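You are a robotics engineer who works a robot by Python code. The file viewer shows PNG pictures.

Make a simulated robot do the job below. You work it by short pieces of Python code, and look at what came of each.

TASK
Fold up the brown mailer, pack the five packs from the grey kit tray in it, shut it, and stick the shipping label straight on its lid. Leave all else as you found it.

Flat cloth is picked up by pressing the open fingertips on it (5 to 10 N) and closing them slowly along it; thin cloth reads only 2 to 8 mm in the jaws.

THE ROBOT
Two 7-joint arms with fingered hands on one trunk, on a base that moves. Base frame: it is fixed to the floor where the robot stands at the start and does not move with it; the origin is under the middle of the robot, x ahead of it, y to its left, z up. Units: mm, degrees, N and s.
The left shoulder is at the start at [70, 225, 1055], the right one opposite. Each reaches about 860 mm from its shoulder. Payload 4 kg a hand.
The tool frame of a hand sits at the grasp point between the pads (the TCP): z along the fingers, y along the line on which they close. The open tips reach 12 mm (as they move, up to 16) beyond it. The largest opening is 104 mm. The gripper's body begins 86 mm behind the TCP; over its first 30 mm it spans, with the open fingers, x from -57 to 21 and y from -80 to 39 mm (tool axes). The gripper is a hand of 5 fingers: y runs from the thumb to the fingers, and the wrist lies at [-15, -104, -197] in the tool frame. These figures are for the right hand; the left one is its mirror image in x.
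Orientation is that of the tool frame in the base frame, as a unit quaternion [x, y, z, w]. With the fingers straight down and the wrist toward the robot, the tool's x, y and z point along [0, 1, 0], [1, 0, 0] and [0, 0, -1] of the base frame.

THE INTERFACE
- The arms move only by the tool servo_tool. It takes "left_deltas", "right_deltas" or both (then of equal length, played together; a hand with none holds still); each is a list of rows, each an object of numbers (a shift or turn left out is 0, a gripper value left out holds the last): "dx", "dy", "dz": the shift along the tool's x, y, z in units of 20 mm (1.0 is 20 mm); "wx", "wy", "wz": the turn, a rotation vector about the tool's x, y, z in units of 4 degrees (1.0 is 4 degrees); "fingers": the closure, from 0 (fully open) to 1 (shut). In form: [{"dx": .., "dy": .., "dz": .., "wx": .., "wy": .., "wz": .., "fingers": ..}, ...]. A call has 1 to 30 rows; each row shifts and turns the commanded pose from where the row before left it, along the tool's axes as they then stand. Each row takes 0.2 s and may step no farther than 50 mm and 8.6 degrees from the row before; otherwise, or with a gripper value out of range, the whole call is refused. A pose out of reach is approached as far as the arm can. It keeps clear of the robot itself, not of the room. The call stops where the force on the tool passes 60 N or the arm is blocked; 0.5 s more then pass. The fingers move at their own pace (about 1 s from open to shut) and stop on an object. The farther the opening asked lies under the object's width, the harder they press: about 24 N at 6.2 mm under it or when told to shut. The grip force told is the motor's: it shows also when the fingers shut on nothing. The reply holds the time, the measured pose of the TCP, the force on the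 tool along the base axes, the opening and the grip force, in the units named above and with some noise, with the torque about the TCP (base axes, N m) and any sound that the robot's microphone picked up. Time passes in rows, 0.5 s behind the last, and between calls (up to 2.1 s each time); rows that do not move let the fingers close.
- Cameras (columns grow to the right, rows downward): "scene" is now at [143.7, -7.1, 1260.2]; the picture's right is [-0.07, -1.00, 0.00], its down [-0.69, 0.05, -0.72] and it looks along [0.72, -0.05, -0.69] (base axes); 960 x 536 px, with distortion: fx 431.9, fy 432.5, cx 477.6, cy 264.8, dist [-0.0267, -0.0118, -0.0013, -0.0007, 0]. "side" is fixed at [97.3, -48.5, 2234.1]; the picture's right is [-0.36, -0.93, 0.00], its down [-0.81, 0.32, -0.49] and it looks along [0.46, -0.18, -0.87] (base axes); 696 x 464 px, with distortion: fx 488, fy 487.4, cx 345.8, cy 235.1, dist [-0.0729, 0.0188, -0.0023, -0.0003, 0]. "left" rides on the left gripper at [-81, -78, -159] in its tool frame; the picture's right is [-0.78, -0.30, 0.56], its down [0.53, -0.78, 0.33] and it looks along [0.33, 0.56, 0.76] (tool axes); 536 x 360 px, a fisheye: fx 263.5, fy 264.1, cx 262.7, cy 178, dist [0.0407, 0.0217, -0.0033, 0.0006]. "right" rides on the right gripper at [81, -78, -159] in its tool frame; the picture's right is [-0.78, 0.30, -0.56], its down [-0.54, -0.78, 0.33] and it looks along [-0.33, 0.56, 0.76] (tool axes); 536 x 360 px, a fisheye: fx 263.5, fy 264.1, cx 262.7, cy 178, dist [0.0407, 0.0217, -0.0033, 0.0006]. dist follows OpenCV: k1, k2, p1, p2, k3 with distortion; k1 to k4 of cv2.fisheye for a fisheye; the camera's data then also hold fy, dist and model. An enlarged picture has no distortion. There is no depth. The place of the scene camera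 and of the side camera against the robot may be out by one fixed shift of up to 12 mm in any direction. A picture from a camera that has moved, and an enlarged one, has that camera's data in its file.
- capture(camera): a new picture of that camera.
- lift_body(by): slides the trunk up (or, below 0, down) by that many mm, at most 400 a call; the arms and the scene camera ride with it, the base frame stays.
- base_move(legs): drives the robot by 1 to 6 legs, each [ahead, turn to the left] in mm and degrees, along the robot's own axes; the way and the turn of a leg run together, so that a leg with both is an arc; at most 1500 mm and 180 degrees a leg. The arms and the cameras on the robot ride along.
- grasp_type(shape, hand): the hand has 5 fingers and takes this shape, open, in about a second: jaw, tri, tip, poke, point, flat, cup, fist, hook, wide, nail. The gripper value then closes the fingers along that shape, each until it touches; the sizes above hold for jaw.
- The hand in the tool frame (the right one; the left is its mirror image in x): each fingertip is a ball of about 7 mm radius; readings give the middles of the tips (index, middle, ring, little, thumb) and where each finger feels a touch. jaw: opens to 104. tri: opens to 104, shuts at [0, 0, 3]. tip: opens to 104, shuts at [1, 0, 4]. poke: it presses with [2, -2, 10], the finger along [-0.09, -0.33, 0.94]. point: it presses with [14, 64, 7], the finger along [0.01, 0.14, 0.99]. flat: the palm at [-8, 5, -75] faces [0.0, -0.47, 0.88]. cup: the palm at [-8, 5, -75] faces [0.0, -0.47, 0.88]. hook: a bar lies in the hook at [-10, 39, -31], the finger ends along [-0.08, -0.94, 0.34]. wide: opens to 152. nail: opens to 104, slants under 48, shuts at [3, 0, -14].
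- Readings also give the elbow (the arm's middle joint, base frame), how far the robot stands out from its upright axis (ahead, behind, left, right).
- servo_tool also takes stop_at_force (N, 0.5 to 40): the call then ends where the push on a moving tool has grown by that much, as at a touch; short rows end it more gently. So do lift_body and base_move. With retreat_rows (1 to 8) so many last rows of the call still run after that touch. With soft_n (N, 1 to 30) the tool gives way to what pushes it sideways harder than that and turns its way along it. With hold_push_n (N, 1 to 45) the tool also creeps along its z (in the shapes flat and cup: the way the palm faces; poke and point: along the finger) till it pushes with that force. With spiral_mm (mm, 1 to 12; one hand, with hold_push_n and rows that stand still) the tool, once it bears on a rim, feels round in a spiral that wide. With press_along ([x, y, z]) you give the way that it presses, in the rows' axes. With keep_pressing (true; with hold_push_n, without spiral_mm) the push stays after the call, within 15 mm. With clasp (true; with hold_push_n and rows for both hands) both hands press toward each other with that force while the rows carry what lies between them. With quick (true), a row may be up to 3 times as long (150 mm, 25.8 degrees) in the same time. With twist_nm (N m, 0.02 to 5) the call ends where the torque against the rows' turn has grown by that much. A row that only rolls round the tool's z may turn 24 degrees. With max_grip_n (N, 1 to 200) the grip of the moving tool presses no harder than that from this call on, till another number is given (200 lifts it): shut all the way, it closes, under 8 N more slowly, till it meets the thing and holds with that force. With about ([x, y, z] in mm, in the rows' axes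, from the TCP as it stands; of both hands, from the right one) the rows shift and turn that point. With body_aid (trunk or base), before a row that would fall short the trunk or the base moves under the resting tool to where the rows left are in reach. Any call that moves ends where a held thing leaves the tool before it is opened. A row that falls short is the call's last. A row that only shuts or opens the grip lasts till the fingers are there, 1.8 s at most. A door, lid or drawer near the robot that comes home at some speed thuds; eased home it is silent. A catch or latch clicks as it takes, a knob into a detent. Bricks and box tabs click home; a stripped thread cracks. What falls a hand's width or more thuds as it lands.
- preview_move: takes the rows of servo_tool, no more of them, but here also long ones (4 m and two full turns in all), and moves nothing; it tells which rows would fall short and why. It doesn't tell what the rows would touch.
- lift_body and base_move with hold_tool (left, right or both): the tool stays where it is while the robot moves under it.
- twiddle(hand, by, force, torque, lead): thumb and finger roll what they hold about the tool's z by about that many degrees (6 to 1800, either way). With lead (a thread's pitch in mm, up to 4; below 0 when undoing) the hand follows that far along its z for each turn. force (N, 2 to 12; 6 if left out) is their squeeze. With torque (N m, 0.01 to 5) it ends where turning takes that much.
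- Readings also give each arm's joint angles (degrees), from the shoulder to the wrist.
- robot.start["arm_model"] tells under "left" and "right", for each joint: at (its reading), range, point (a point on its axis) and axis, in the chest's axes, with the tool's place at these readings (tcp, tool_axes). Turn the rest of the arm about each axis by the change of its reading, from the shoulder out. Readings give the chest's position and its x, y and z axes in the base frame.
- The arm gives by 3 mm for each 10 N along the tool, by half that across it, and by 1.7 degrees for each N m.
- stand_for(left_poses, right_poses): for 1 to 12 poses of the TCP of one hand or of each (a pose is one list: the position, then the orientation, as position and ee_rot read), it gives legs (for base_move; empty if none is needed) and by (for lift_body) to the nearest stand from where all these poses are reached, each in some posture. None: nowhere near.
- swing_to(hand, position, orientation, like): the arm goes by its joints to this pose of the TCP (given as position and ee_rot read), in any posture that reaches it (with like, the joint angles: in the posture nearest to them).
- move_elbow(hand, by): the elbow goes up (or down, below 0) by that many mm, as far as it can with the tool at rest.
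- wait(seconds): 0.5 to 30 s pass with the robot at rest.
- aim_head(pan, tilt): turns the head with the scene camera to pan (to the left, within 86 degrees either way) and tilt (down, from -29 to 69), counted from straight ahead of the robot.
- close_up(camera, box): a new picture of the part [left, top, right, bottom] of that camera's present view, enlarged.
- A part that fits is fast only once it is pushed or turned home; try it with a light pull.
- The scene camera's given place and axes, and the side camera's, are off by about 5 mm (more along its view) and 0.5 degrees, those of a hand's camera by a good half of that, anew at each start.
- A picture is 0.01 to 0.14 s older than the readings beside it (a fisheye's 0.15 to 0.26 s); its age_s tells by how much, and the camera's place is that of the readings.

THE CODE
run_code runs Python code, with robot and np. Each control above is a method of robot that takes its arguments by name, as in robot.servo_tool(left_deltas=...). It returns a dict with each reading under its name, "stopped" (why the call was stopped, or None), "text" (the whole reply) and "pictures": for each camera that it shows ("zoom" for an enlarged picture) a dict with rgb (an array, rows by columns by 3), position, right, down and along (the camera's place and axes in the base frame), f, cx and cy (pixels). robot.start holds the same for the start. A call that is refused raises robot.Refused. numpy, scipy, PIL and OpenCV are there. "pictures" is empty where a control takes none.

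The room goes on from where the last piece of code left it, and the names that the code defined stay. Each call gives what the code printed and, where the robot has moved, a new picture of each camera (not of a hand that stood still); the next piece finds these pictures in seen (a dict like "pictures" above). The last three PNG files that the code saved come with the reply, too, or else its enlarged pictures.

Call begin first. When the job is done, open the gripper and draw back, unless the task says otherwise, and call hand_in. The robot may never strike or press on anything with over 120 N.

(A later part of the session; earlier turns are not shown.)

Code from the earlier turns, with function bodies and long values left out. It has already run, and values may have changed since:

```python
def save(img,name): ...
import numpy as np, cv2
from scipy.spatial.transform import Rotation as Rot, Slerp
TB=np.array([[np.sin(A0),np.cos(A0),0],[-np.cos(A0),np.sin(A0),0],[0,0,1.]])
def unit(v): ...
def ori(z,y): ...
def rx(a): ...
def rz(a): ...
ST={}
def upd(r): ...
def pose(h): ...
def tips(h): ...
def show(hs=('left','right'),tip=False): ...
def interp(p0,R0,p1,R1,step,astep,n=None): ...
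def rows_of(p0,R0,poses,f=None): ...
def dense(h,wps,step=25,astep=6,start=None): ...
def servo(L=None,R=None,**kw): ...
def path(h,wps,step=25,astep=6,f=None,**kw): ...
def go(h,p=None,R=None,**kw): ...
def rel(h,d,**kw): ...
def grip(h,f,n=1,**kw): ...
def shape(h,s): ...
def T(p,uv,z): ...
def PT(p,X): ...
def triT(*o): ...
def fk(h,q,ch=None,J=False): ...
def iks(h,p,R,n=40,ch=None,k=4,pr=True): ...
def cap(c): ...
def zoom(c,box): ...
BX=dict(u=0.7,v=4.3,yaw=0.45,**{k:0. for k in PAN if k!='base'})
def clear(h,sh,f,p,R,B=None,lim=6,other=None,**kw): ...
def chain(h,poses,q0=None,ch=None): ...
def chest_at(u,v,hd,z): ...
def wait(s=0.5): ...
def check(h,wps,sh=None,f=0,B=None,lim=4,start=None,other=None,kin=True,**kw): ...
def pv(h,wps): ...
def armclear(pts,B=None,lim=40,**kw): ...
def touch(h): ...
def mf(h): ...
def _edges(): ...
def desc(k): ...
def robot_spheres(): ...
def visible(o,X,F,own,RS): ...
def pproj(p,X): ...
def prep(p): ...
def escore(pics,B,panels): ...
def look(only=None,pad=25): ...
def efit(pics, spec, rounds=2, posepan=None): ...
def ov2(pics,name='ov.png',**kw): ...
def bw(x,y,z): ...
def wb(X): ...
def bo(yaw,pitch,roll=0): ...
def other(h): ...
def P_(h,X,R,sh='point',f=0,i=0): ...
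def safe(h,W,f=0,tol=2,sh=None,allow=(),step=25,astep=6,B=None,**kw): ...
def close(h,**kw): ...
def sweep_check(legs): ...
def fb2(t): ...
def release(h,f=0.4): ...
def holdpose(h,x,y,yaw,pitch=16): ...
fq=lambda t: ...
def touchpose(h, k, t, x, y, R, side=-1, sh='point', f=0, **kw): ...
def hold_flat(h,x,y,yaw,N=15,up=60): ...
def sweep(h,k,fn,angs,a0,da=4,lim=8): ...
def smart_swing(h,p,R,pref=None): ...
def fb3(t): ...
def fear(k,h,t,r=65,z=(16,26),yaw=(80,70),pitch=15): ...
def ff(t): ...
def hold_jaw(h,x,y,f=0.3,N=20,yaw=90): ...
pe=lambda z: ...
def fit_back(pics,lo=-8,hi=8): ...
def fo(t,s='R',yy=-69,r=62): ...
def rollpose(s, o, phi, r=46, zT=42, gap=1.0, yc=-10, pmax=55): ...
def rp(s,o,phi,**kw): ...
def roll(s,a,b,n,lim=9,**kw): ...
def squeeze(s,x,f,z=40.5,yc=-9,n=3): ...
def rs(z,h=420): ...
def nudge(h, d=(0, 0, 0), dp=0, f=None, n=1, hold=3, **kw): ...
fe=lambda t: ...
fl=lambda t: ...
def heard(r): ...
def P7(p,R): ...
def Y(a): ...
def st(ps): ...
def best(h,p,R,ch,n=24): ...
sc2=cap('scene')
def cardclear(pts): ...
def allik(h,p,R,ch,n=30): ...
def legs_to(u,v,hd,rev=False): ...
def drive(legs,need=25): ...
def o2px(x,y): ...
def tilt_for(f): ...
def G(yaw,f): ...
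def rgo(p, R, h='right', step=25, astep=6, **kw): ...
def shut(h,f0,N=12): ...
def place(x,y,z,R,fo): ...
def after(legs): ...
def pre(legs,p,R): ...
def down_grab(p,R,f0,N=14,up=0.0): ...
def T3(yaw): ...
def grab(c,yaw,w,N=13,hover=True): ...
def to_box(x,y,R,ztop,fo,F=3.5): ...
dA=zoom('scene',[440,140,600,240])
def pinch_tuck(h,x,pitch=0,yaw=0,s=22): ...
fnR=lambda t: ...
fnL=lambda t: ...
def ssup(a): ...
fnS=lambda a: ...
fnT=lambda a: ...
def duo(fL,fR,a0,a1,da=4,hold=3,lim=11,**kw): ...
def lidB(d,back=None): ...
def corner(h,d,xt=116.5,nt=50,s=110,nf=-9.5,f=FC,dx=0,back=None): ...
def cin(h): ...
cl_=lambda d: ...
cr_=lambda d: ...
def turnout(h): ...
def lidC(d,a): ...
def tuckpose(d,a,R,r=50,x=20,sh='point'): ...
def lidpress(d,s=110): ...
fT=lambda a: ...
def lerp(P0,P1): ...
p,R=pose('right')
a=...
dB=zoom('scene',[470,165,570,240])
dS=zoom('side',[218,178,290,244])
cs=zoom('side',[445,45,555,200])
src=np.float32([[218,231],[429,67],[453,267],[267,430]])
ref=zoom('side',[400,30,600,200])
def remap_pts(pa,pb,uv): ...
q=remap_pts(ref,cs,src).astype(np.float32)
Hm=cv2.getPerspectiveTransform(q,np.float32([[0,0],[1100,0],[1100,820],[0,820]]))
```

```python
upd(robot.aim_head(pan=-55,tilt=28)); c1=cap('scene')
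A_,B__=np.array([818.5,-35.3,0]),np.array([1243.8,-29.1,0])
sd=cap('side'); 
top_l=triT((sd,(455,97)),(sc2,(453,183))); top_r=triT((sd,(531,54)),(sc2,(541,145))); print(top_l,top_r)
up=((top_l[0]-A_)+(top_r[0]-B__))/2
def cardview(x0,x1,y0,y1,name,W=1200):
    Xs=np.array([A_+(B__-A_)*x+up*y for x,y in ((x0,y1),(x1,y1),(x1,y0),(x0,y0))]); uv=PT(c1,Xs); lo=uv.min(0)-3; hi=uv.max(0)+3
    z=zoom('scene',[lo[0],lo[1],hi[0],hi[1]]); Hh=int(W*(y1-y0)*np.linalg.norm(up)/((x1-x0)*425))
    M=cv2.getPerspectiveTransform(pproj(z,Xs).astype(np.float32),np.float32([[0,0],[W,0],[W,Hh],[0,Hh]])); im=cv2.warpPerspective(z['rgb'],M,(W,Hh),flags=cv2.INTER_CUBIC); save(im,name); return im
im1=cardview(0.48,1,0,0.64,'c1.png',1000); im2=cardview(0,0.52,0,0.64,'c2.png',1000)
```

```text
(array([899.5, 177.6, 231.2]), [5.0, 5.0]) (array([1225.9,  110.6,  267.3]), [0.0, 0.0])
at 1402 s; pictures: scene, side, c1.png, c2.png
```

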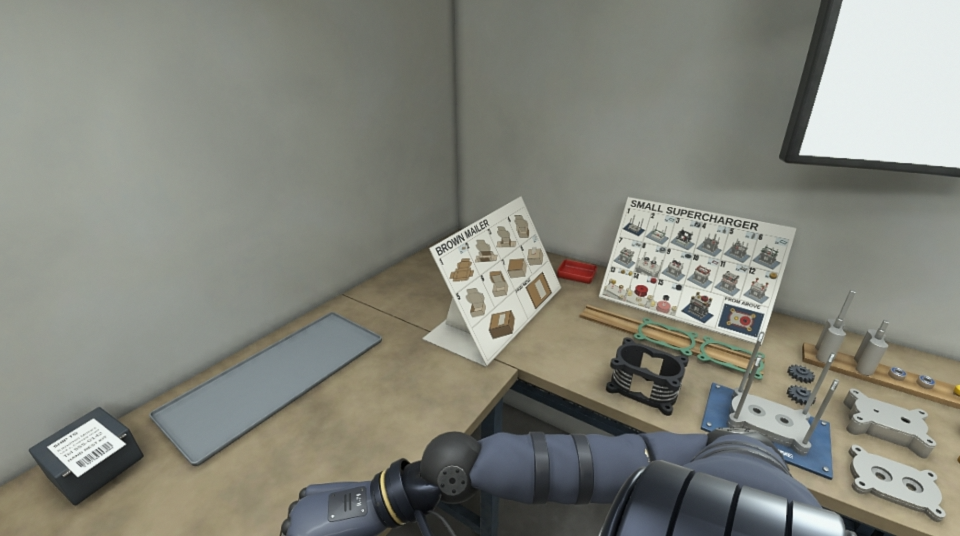

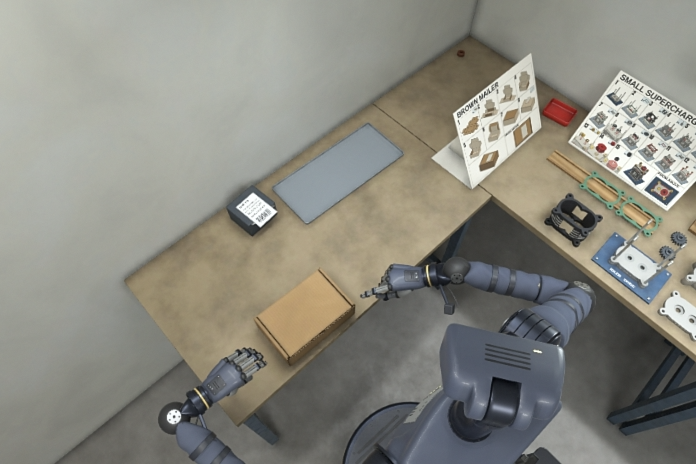

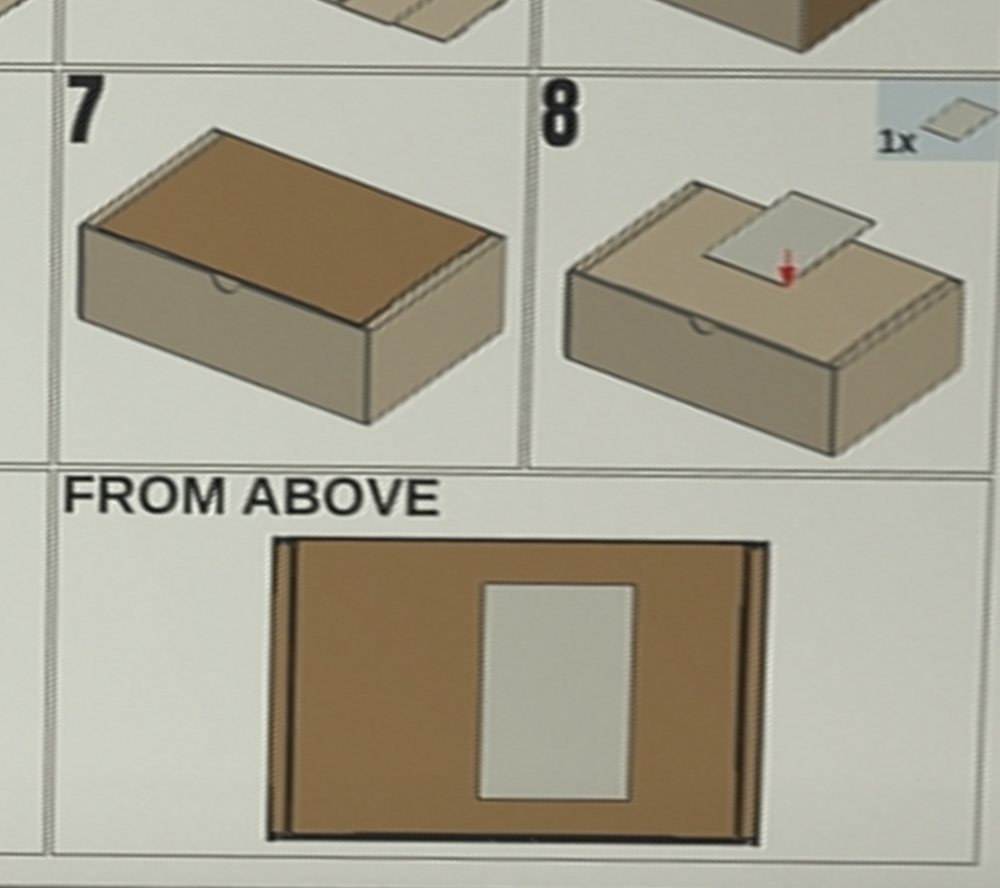

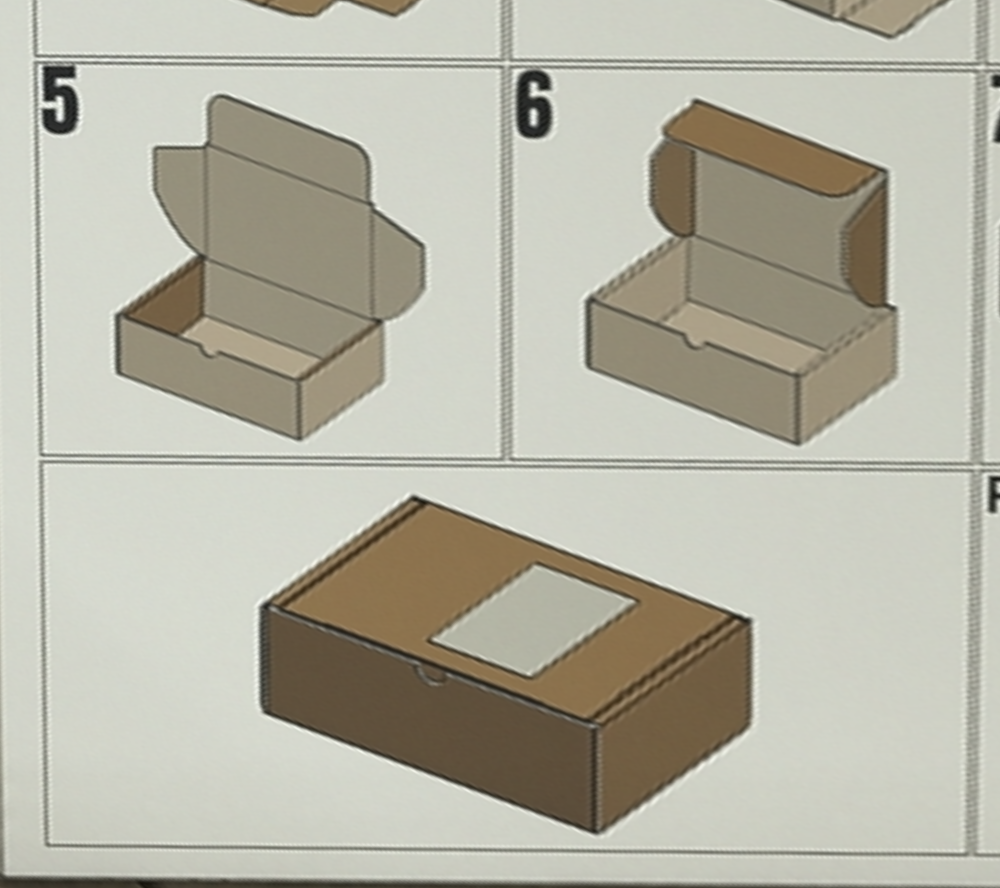

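```python
upd(robot.aim_head(pan=0,tilt=45))
LB=[]
for a,b,c in (((306,125),(340,141),(223,204)),((558,132),(573,124),(342,102)),((571,392),(656,341),(511,235)),((289,382),(403,361),(393,343))):
    X,e=triT((dA,a),(dB,b),(dS,c)); LB.append(X); print(X.round(1),e)
LB=np.array(LB); print('w',np.linalg.norm(LB[1]-LB[0]),np.linalg.norm(LB[2]-LB[3]),'l',np.linalg.norm(LB[0]-LB[3]),np.linalg.norm(LB[1]-LB[2]))
d=(LB[0]-LB[3]+LB[1]-LB[2]); print('yaw',np.degrees(np.arctan2(-d[0],d[1])),'slope',np.degrees(np.arctan2(d[2],np.hypot(*d[:2]))))
print('bar R',triT((dA,(610,333)),(dB,(675,288)),(dS,(494,193))))
print('bar L',triT((dB,(349,315)),(dS,(336,330))))
print('body top FL',triT((dB,(315,305)),(dS,(313,334))),'top FR',triT((dA,(641,320)),(dB,(695,272))),'foot',triT((dB,(312,486)),(dS,(338,406))))
```

```text
[147.5 421.2  75.9] [0.1, 0.3, 0.5]
[223.3 428.6  76.1] [0.2, 0.2, 0.3]
[235.3 316.2  74.9] [0.0, 0.0, 0.0]
[159.2 307.5  75.7] [0.3, 0.2, 0.4]
w 76.17270610766842 76.58733663618992 l 114.25913434855825 113.08221624443196
yaw 6.007864371100134 slope 0.3487504494153966
bar R (array([243.8, 338.5,  77.4]), [0.5, 0.1, 0.5])
bar L (array([144.5, 331. ,  75.2]), [0.4, 0.4])
body top FL (array([135. , 336.3,  75.3]), [0.0, 0.0]) top FR (array([252.4, 351.1,  73.3]), [0.5, 0.5]) foot (array([136.2, 339.9,   0.7]), [0.1, 0.1])
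at 1403 s; pictures: scene, side
```

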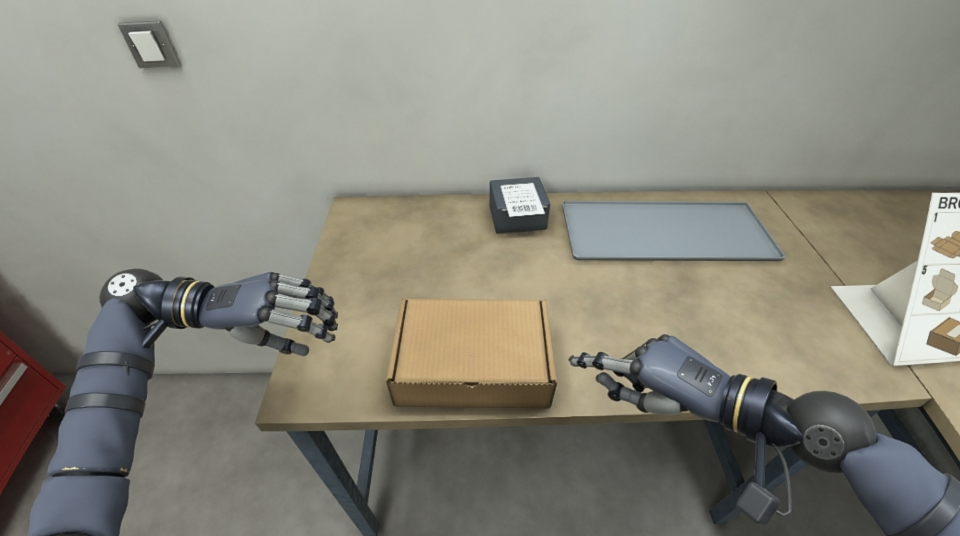

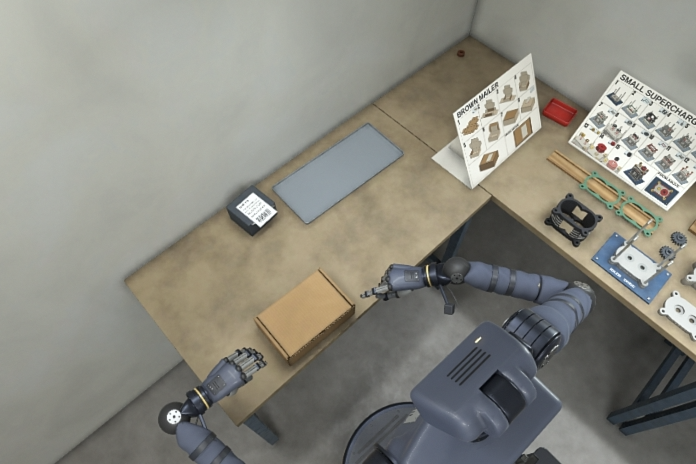

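```python
LY=6.0; Ld=rz(LY)@[0,1,0]; Lx=rz(LY)@[1,0,0]; LN=(LB[2]+LB[3])/2; LN[2]=75.5
def SUP(yaw,tilt): return rz(yaw)@rx(-tilt)@ori([0,1,0],[0,0,-1])
def PRO(yaw,tilt): return rz(yaw)@rx(-tilt)@ori([0,1,0],[0,0,1])
pk=LN+Ld*8
for stand in ((72,-430,-2,420),(72,-450,-2,380),(20,-450,-2,400)):
    ch=chest_at(*stand); print(stand)
    o=[x for x in iks('right',pk,SUP(LY,0),n=40,ch=ch,pr=False) if x[1][1]<85]
    for x in o[:4]:
        P=dense('right',[(pk-Ld*100+[0,0,30],SUP(LY,5)),(bw(20,-45,170),SUP(-2.2,20)),(bw(20,-45,100),SUP(-2.2,35))],20,5,start=(pk,SUP(LY,0)))
        c=chain('right',P,q0=x[1],ch=ch); print('  ',round(x[0]),x[1].round(),x[2].round(),armclear(fk('right',x[1],ch)[2]),'->',round(max(k[0] for k in c)),round(min(k[1] for k in c)),c[-1][2].round(),c[-1][3].round())
print(clear('right','jaw',0.75,pk,SUP(LY,0),lim=40))
for t in (25,30,35,40,45): print(t,clear('right','jaw',1.0,bw(20,-49,100),SUP(-2.2,t),lim=40))
```

```text
(72, -430, -2, 420)
   44 [  59.   21.  -82.   68.   15.  -43. -112.] [406. -98. 262.] {} -> 0 0 [  61.   15.  -91.  124.   44. -103.  -76.] [376. -87. 263.]
   43 [  70.   20. -101.   68.   19.  -40.  -97.] [405. -76. 307.] {} -> 0 2 [  63.   15.  -93.  124.   46. -101.  -74.] [376. -81. 275.]
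   43 [  71.   20. -103.   68.   19.  -39.  -96.] [404. -74. 311.] {} -> 0 3 [  65.   15.  -94.  124.   47. -100.  -73.] [376. -78. 282.]
   43 [  55.   20.  -74.   68.   13.  -44. -119.] [ 401. -108.  243.] {} -> 0 0 [  61.   15.  -91.  124.   44. -103.  -76.] [376. -87. 263.]
(72, -450, -2, 380)
   43 [  63.   20.  -80.   67.   21.  -44. -118.] [ 403. -108.  239.] {} -> 0 0 [  66.   15.  -86.  124.   51. -105.  -78.] [376. -94. 249.]
   43 [  74.   20. -100.   67.   26.  -40. -104.] [404. -88. 288.] {} -> 0 4 [  71.   15.  -91.  124.   54. -101.  -74.] [377. -84. 276.]
   43 [  62.   20.  -79.   67.   21.  -45. -119.] [ 402. -109.  236.] {} -> 0 0 [  66.   15.  -86.  124.   51. -105.  -78.] [376. -94. 249.]
   42 [  59.   19.  -72.   67.   19.  -46. -124.] [ 397. -116.  219.] {} -> 0 0 [  66.   15.  -86.  124.   51. -105.  -78.] [376. -94. 250.]
(20, -450, -2, 400)
   49 [  69.   26.  -95.   66.   24.  -36. -108.] [ 381. -107.  290.] {} -> 0 5 [  66.   26.  -89.  129.   49. -100.  -80.] [ 382. -114.  274.]
   48 [  61.   25.  -81.   66.   22.  -38. -120.] [ 380. -121.  257.] {} -> 0 0 [  58.   25.  -82.  129.   45. -105.  -85.] [ 378. -130.  240.]
   46 [  57.   24.  -72.   66.   21.  -40. -126.] [ 375. -129.  239.] {} -> 0 0 [  58.   25.  -83.  129.   45. -105.  -85.] [ 379. -130.  241.]
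   43 [  74.   25. -104.   66.   25.  -34. -101.] [378. -98. 311.] {} -> 0 6 [ 74.  25. -97. 129.  53. -93. -75.] [380. -98. 313.]
{'table': ('middle1', 21.1)}
25 {'front': ('middle2', -5.9), 'lid': ('middle2', -2.1), 'tuck': ('middle2', -1.9)}
30 {'front': ('middle2', -2.5), 'lid': ('middle2', 0.2), 'tuck': ('middle2', 0.2)}
35 {'front': ('middle2', 0.8), 'lid': ('middle2', 1.7), 'tuck': ('middle2', 2.7)}
40 {'front': ('middle2', 2.5), 'lid': ('middle2', 3.4), 'tuck': ('middle2', 5.3)}
45 {'front': ('middle2', 4.7), 'lid': ('middle2', 5.2), 'tuck': ('middle2', 6.7)}
at 1403 s; pictures: none, as the robot has not moved
```

```python
safe('right',[(np.array([330,-60,230.]),bo(50,40))]); shape('right','tri'); grip('right',0.74,3)
smart_swing('right',np.array([260,90,215.]),SUP(LY,0),pref=np.array([65,25,-92,90,20,-55,-100])); show('right')
upd(robot.lift_body(by=-35))
drive([[112,0]]); show()
```

```text
check right 14 {} ik err 0 margin 18
  preview: every row is in reach
Traceback (most recent call last):
  File "code176", line 2, in <module>
    smart_swing('right',np.array([260,90,215.]),SUP(LY,0),pref=np.array([65,25,-92,90,20,-55,-100])); show('right')
    ~~~~~~~~~~~^^^^^^^^^^^^^^^^^^^^^^^^^^^^^^^^^^^^^^^^^^^^^^^^^^^^^^^^^^^^^^^^^^^^^^^^^^^^^^^^^^^^^
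  File "code59", line 17, in smart_swing
    raise RuntimeError('no swing')
RuntimeError: no swing
at 1408 s; pictures: scene, right, side
```

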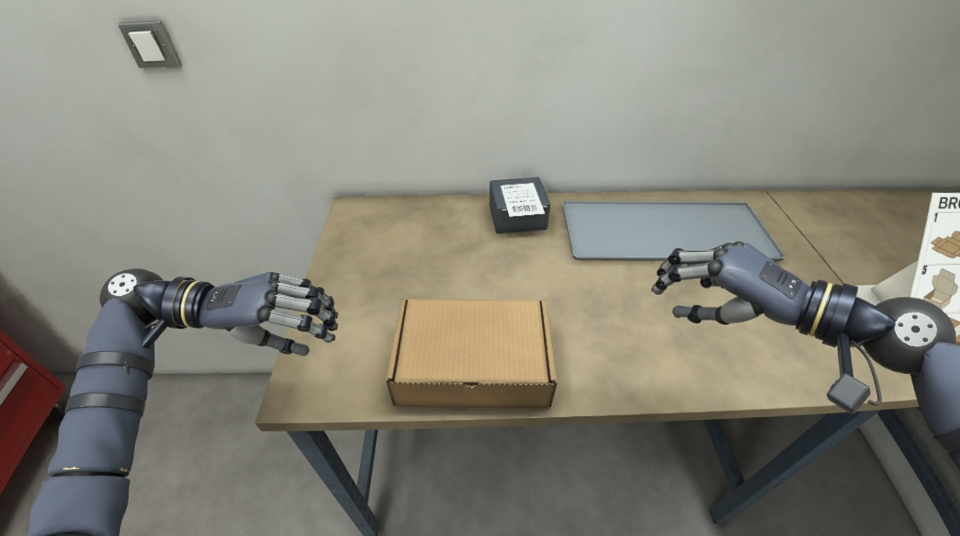

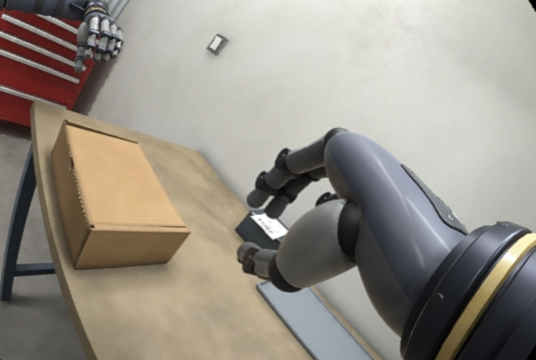

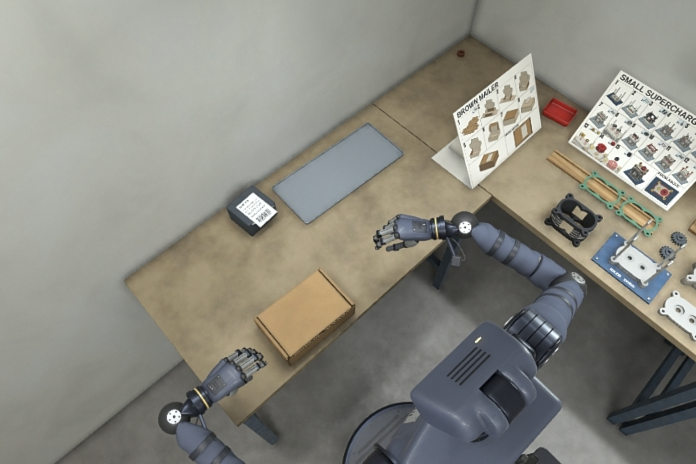

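```python
show('right')
pT=np.array([300,100,240.]); RT_=SUP(LY,-10); wv=np.array([-15,-104,-197.]); wpos=pT+RT_@wv; ax=unit(-RT_@wv)
def rolled(a): R=Rot.from_rotvec(ax*np.radians(a)).as_matrix()@RT_; return wpos-R@wv,R
for sg in (1,-1):
    W=[rolled(sg*a) for a in (180,135,90,45,0)]
    c=chain('right',dense('right',W,20,6)); print(sg,round(max(x[0] for x in c)),round(min(x[1] for x in c)),c[-1][2].round()); check('right',W,sh='jaw',f=0.7,lim=40,kin=False); pv('right',W)
```

```text
R p [332.3 -58.7 230.5] z [-47  43 -77] y [-57  52  64] F [ 0.2 -0.1 -0.6] open 24.6 grip 0.0 tri q [ -2  56   1 114 108 -38 -51] elb [ 572 -483  265]
1 0 26 [  62.   52.  -81.  110.    9.  -52. -104.]
check right 53 {} 
  preview: every row is in reach
-1 0 0 [ 20. -23.  18. 110.   3. -67. 147.]
check right 53 {} 
  preview: every row is in reach
at 1408 s; pictures: scene, side
```

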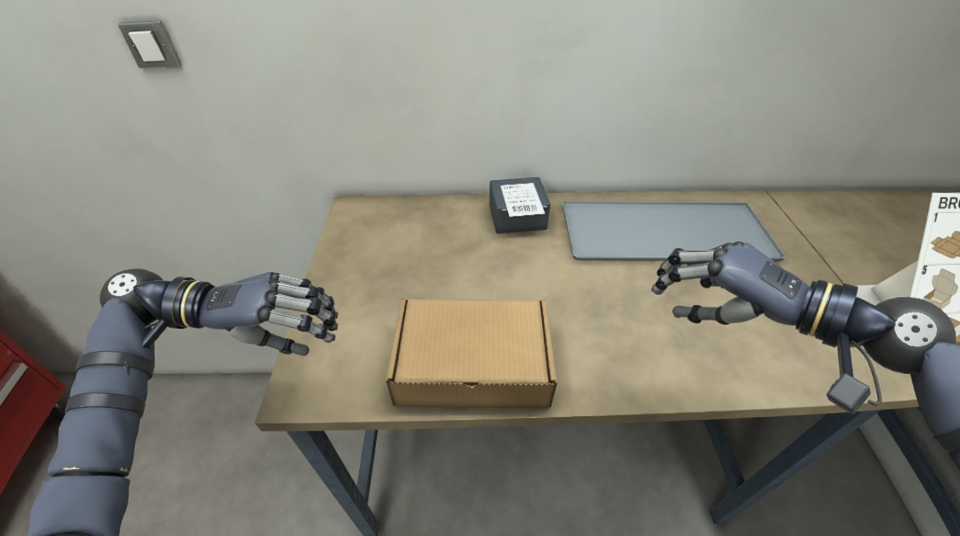

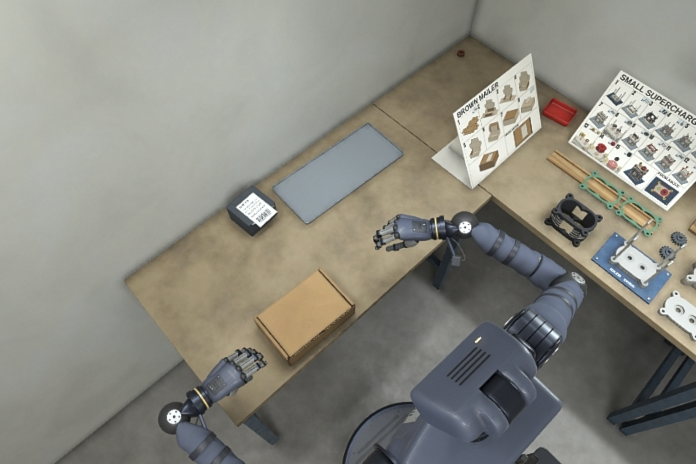

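```python
W=[rolled(a) for a in (180,135,90,45,0)]
safe('right',W,sh='jaw',f=0.7); show('right')
upd(robot.lift_body(by=-35))
drive([[112,0]]); show()
RL_=SUP(LY,0)
safe('right',[(pk-Ld*70+[0,0,50],RL_),(pk-Ld*50,RL_)],sh='jaw',f=0.7,step=15); show('right'); print(ST['right_fingertips']); print(tips('right').round(1))
zr=zoom('right',[120,80,400,330])
```

```text
check right 53 {} ik err 0 margin 26
  preview: every row is in reach
R p [297.8  98.2 240.3] z [-11  98  18] y [ -2  18 -98] F [-1.2 -0.8 -0.5] open 24.6 grip 0.0 tri q [  61   52  -80  110    9  -52 -104] elb [ 551 -302  347]
sweep (81, 'sL')
robot [  76.4 -441.6   -1.7]
L p [-131.    42.3  131.5] z [ 68   3 -73] y [73 -7 68] F [ 0.1 -0.9 -0.8] open 49.6 grip 0.0 jaw q [ 19  28   5  83 108 -99 -81] elb [-306 -245  146]
R p [299.6 210.8 204.8] z [-11  98  18] y [ -3  18 -98] F [-0.7  0.1 -0.2] open 24.6 grip 0.0 tri q [  62   52  -80  110    9  -52 -104] elb [ 555 -188  314]
check right 20 {} ik err 0 margin 34
  preview: every row is in reach
R p [203.3 268.1  75. ] z [-11  99   0] y [   0    0 -100] F [0.4 0.8 0.8] open 24.6 grip 0.1 tri q [  59   27  -85   81   11  -49 -106] elb [ 440 -119  259]
[[8.0, 19.4, 4.5], [-8.5, 20.1, 2.9], [-23.5, -6.8, -55.4], [-37.7, -8.0, -61.9], [-0.6, -20.6, 3.1]]
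[[210.8 273.5  55.6]
 [194.6 270.1  54.9]
 [185.7 210.5  81.7]
 [172.3 202.6  82.8]
 [202.3 271.1  95.6]]
at 1423 s; pictures: scene, right, left, side, 1368_zoom.png
```

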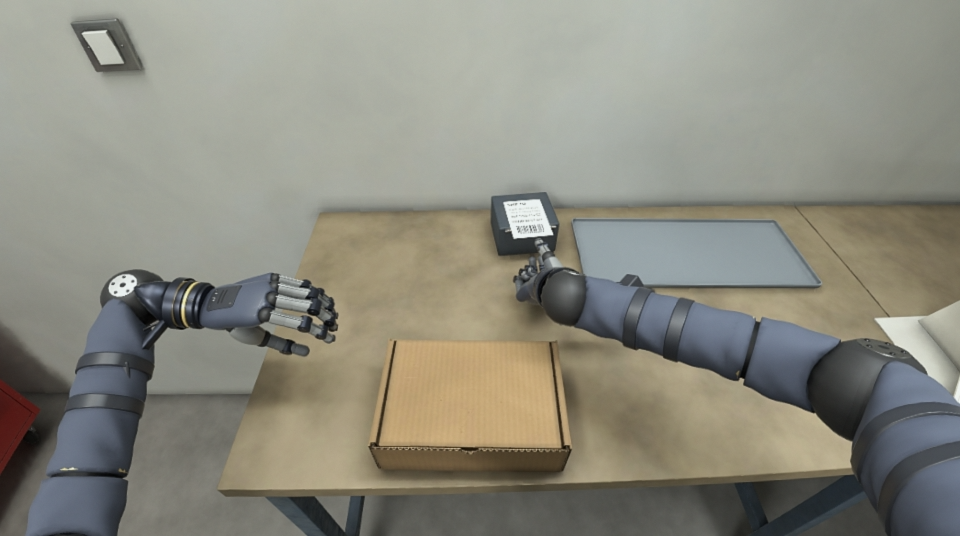

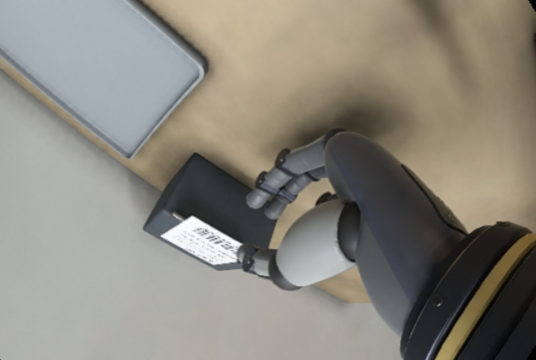

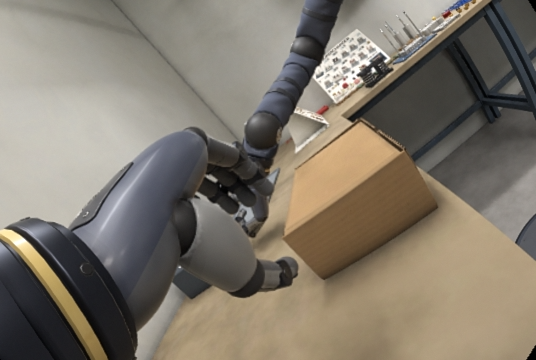

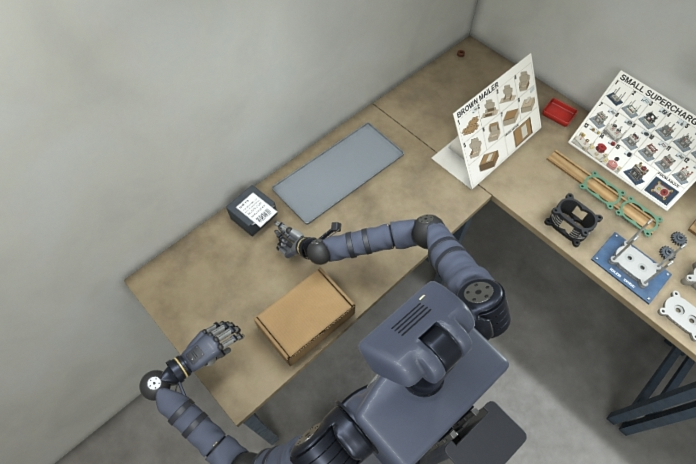

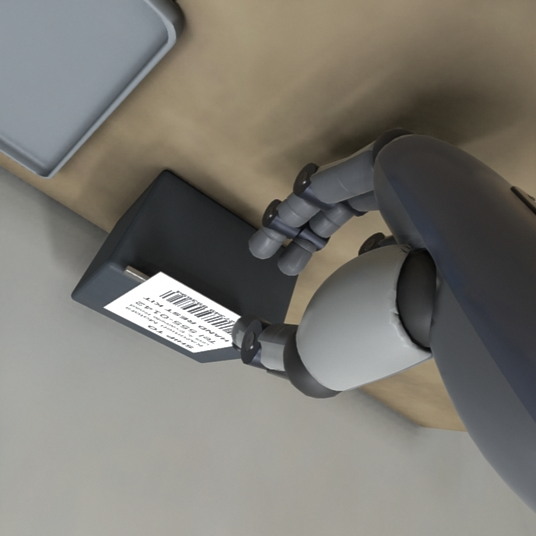

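```python
print(pproj(zr,LB).round(),pproj(zr,tips('right')[[0,1,4]]).round())
print(triT((zr,(162,272)),(dS,(511,235)),(dA,(571,392))))
r=go('right',pk,RL_,step=6,stop_at_force=2.5); show('right'); print(((tips('right')[[0,1,4]]-LN)@np.c_[Lx,Ld,[0,0,1]]).round(1),touch('right'))
zr=zoom('right',[180,140,340,300]); zs_=zoom('side',[228,190,300,250])
```

```text
[[195. 350.]
 [107. 305.]
 [163. 268.]
 [278. 335.]] [[261. 245.]
 [289. 260.]
 [249. 329.]]
(array([235.1, 314.9,  76.9]), [0.5, 0.4, 0.6])
R p [195.2 320.9  76.7] z [-11  99   0] y [   0    0 -100] F [-0.   0.2  0. ] open 24.6 grip 0.1 tri q [  62   20  -85   65   17  -42 -112] elb [ 401 -101  266]
[[  6.9  13.7 -18.2]
 [ -9.6  12.1 -18.9]
 [ -1.8  12.2  21.8]] -
at 1426 s; pictures: scene, right, side, 1371_zoom.png, 1372_zoom.png
```

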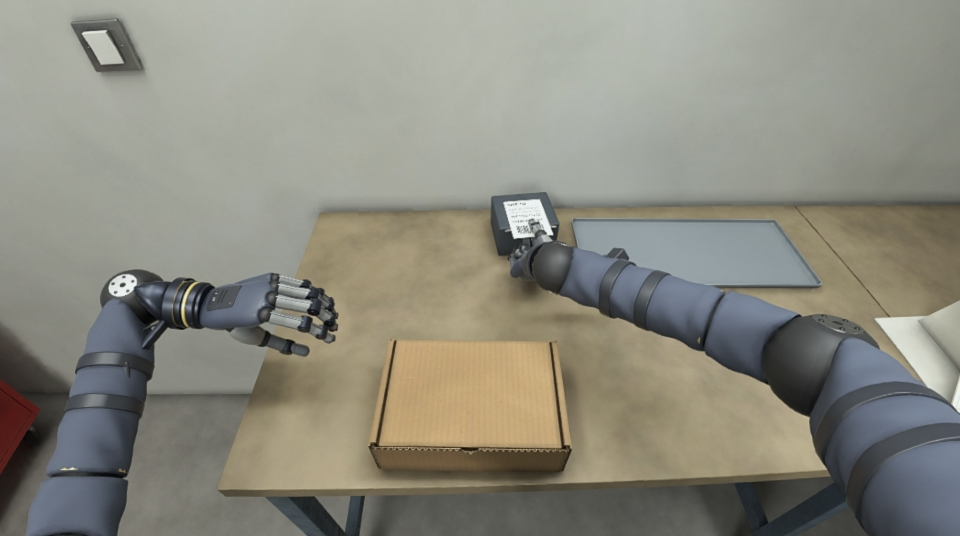

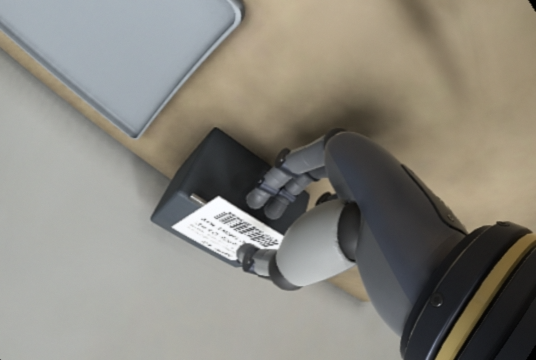

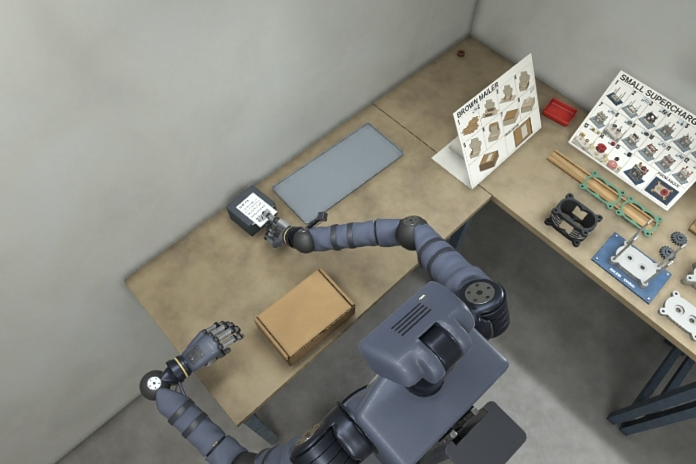

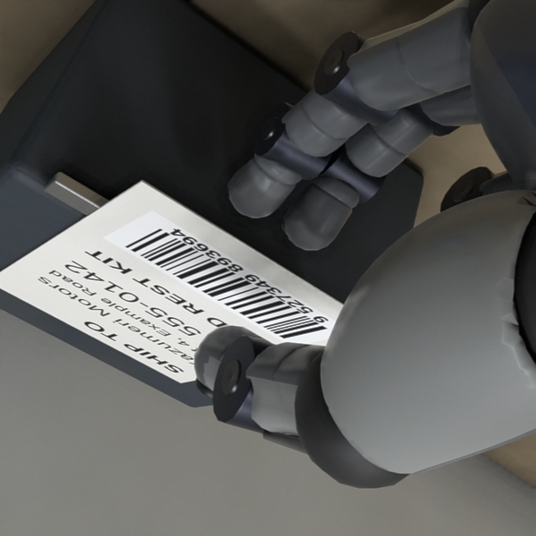

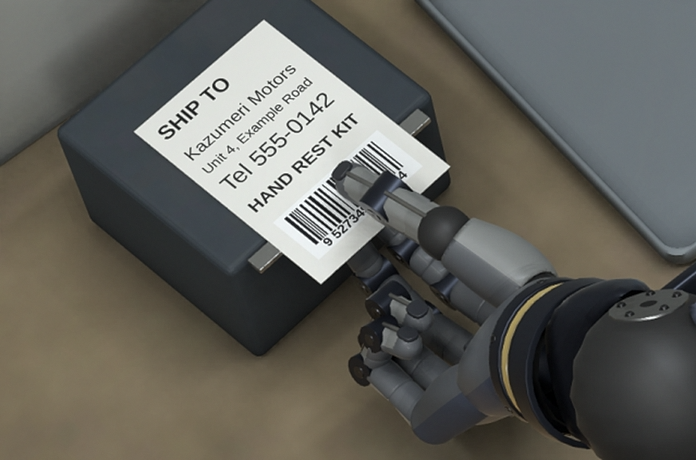

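```python
rel('right',[0.8,0,-0.7])
servo(R=[{'fingers':f} for f in (0.8,0.86,0.91,0.95,1.0)]+[{}]*4,max_grip_n=8); show('right'); print(touch('right'),mf('right'),ST['right_fingertips'])
zr=zoom('right',[180,140,340,300]); zs_=zoom('side',[228,190,300,250])
```

```text
R p [194.9 322.1  77.5] z [-11  99   0] y [   0    0 -100] F [-0.2  1.7  2.3] open 4.4 grip 8.0 tri q [  62   20  -85   66   17  -42 -112] elb [403 -98 264]
[[7.8, 1.4, 2.5], [-8.7, 1.2, 2.6], -, -, [0.5, 1.4, 1.5]] [-0.2  0.2  1. ] [[8.2, 7.4, 2.9], [-9.5, 6.7, 2.2], [-25.0, -4.3, -66.1], [-37.0, -6.0, -70.3], [1.2, -5.4, 2.5]]
at 1430 s; pictures: scene, right, side, 1376_zoom.png, 1377_zoom.png
```

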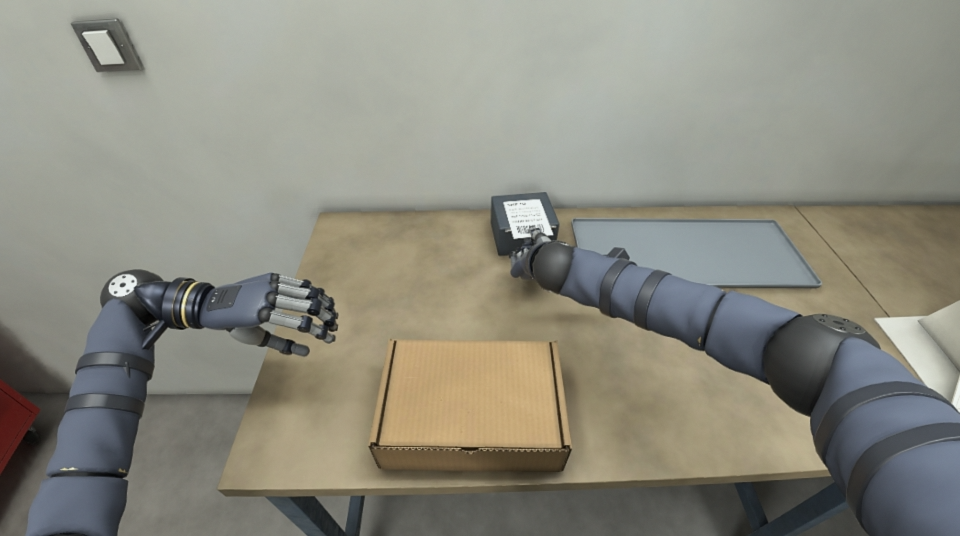

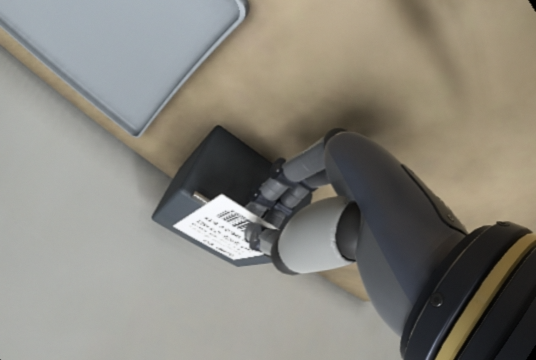

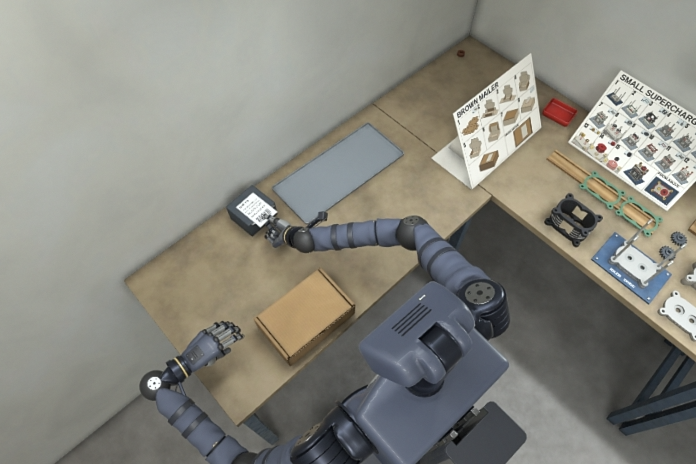

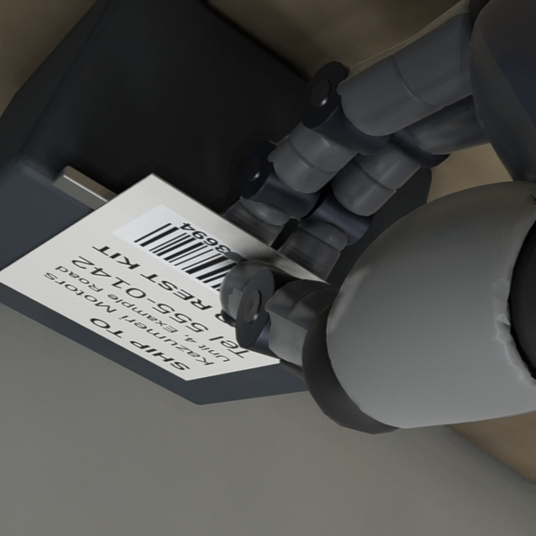

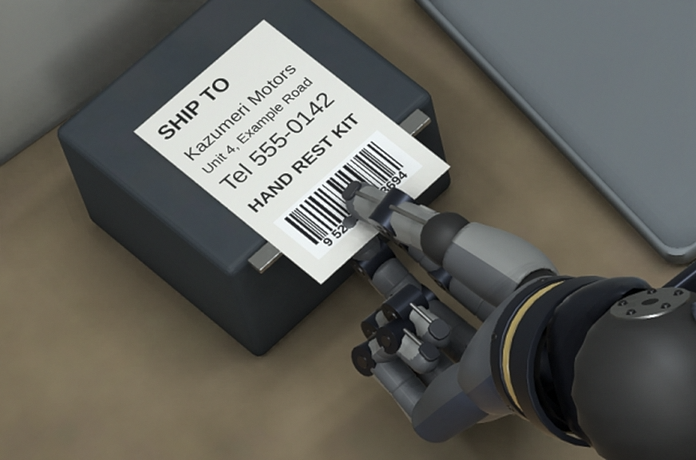

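```python
servo(R=[{'fingers':1.0},{}],max_grip_n=14)
for i in range(3):
    p,R=pose('right'); r=servo(R=rows_of(p,R,interp(p,R,p-Ld*3+[0,0,1],R,1.5,5))+[{}]*3); print(pose('right')[0].round(1),mf('right'),touch('right'))
    if np.linalg.norm(mf('right'))>6 or r['stopped']: break
zr=zoom('right',[140,130,340,310]); zs_=zoom('side',[228,190,300,250])
```

```text
[195.1 321.7  77.8] [-1.3  4.6  1.1] [[8.4, 2.1, 2.4], [-8.5, 0.7, 2.5], -, -, [1.4, 1.4, 2.5]]
[196.  318.6  77.8] [-2.2  7.9  0.7] [[8.5, 1.9, 2.9], [-9.1, 2.4, 2.2], -, -, [-0.2, 0.7, 2.3]]
at 1433 s; pictures: scene, right, side, 1382_zoom.png, 1383_zoom.png
```

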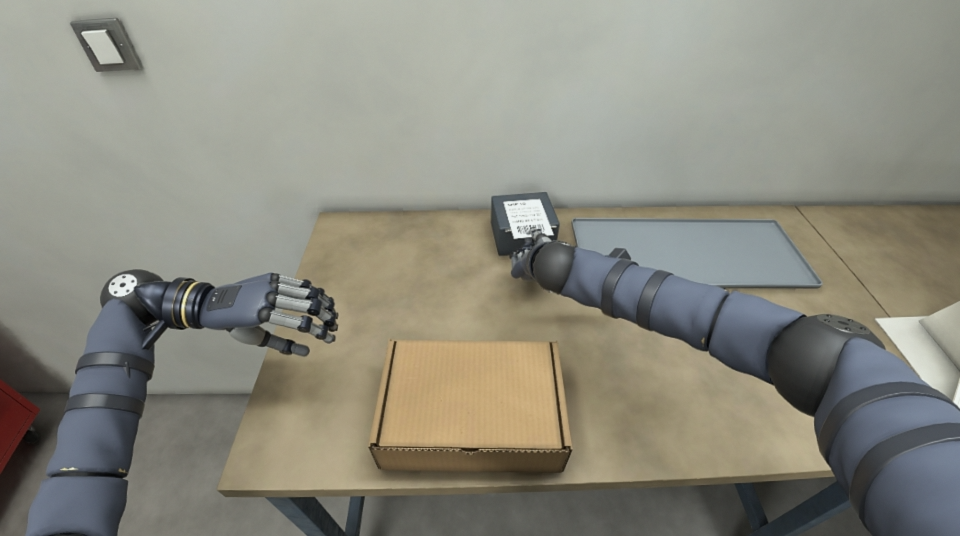

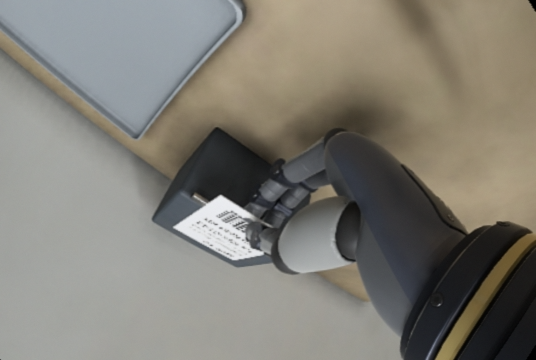

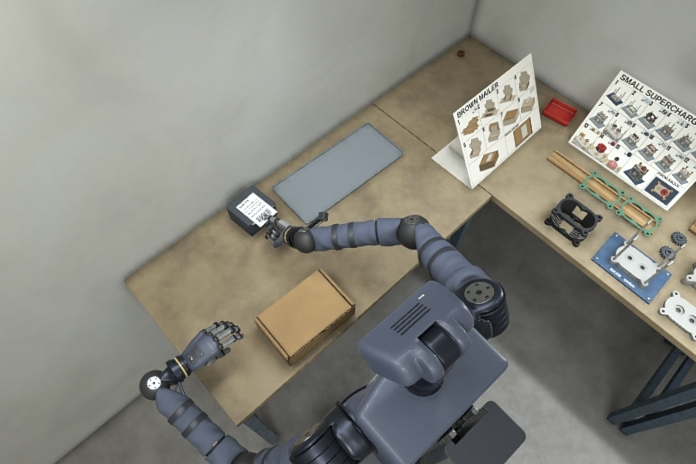

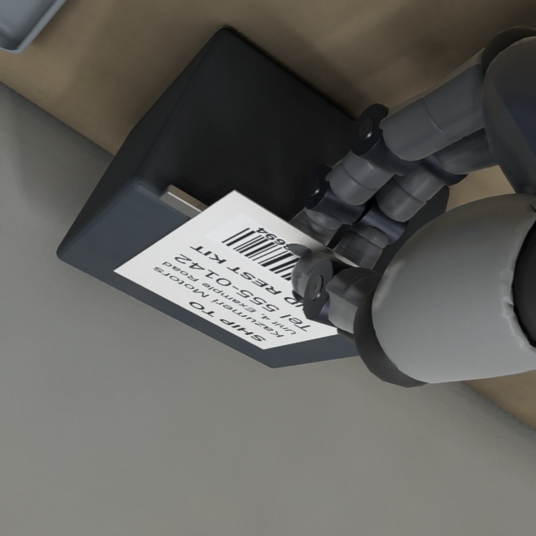

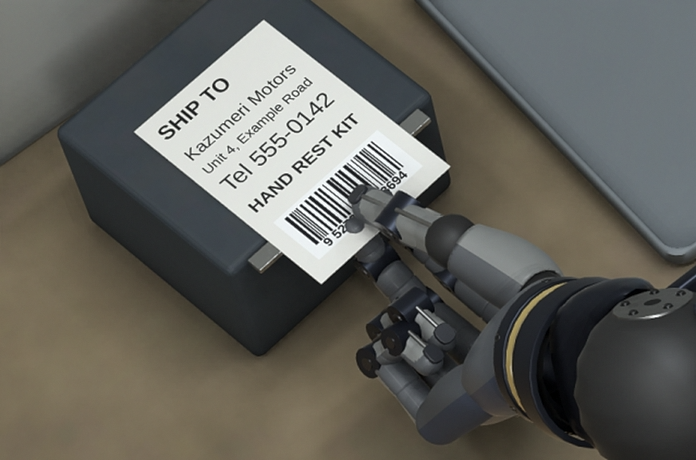

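```python
def step(h,d,R1=None,n=2,hold=3,**kw):
    p,R=pose(h); r=servo(**{h[0].upper():rows_of(p,R,interp(p,R,p+np.array(d,float),R if R1 is None else R1,1,1,n=n))+[{}]*hold},**kw); print(pose(h)[0].round(1),mf(h),np.round(np.array(ST[h+'_ft_torque'])@TB,2),touch(h)); return r
step('right',Ld*4.5)
for i in range(4):
    r=step('right',[0,0,2])
    if np.linalg.norm(mf('right'))>6 or r['stopped']: break
zr=zoom('right',[140,130,340,310]); zs_=zoom('side',[228,190,300,250])
```

```text
[197.3 319.8  78.3] [-1.6 -0.3  1. ] [-0.  0.  0.] [[7.7, 2.0, 2.5], [-7.7, 2.3, 1.4], -, -, [0.1, 1.2, 3.0]]
[197.6 321.1  79.5] [ 0.1  0.3 -0.1] [ 0. -0.  0.] [[7.8, 2.8, 3.0], [-7.7, 0.6, 2.1], -, -, [-0.1, 0.9, 2.4]]
[197.4 320.2  81.4] [-0.1 -0.1 -0. ] [ 0. -0.  0.] [[7.7, 1.6, 2.7], [-8.1, 1.1, 2.5], -, -, [0.2, 0.4, 1.8]]
[197.4 320.   84.6] [-0.3  0.  -0. ] [0. 0. 0.] [[7.8, 4.0, 2.8], [-9.9, 1.3, 2.3], -, -, [-0.1, 1.6, 2.2]]
[197.3 320.1  86. ] [-0.2 -0.6  0. ] [0. 0. 0.] [[9.3, 3.7, 2.3], [-8.5, 1.7, 1.8], -, -, [1.0, 2.0, 2.5]]
at 1439 s; pictures: scene, right, side, 1390_zoom.png, 1391_zoom.png
```

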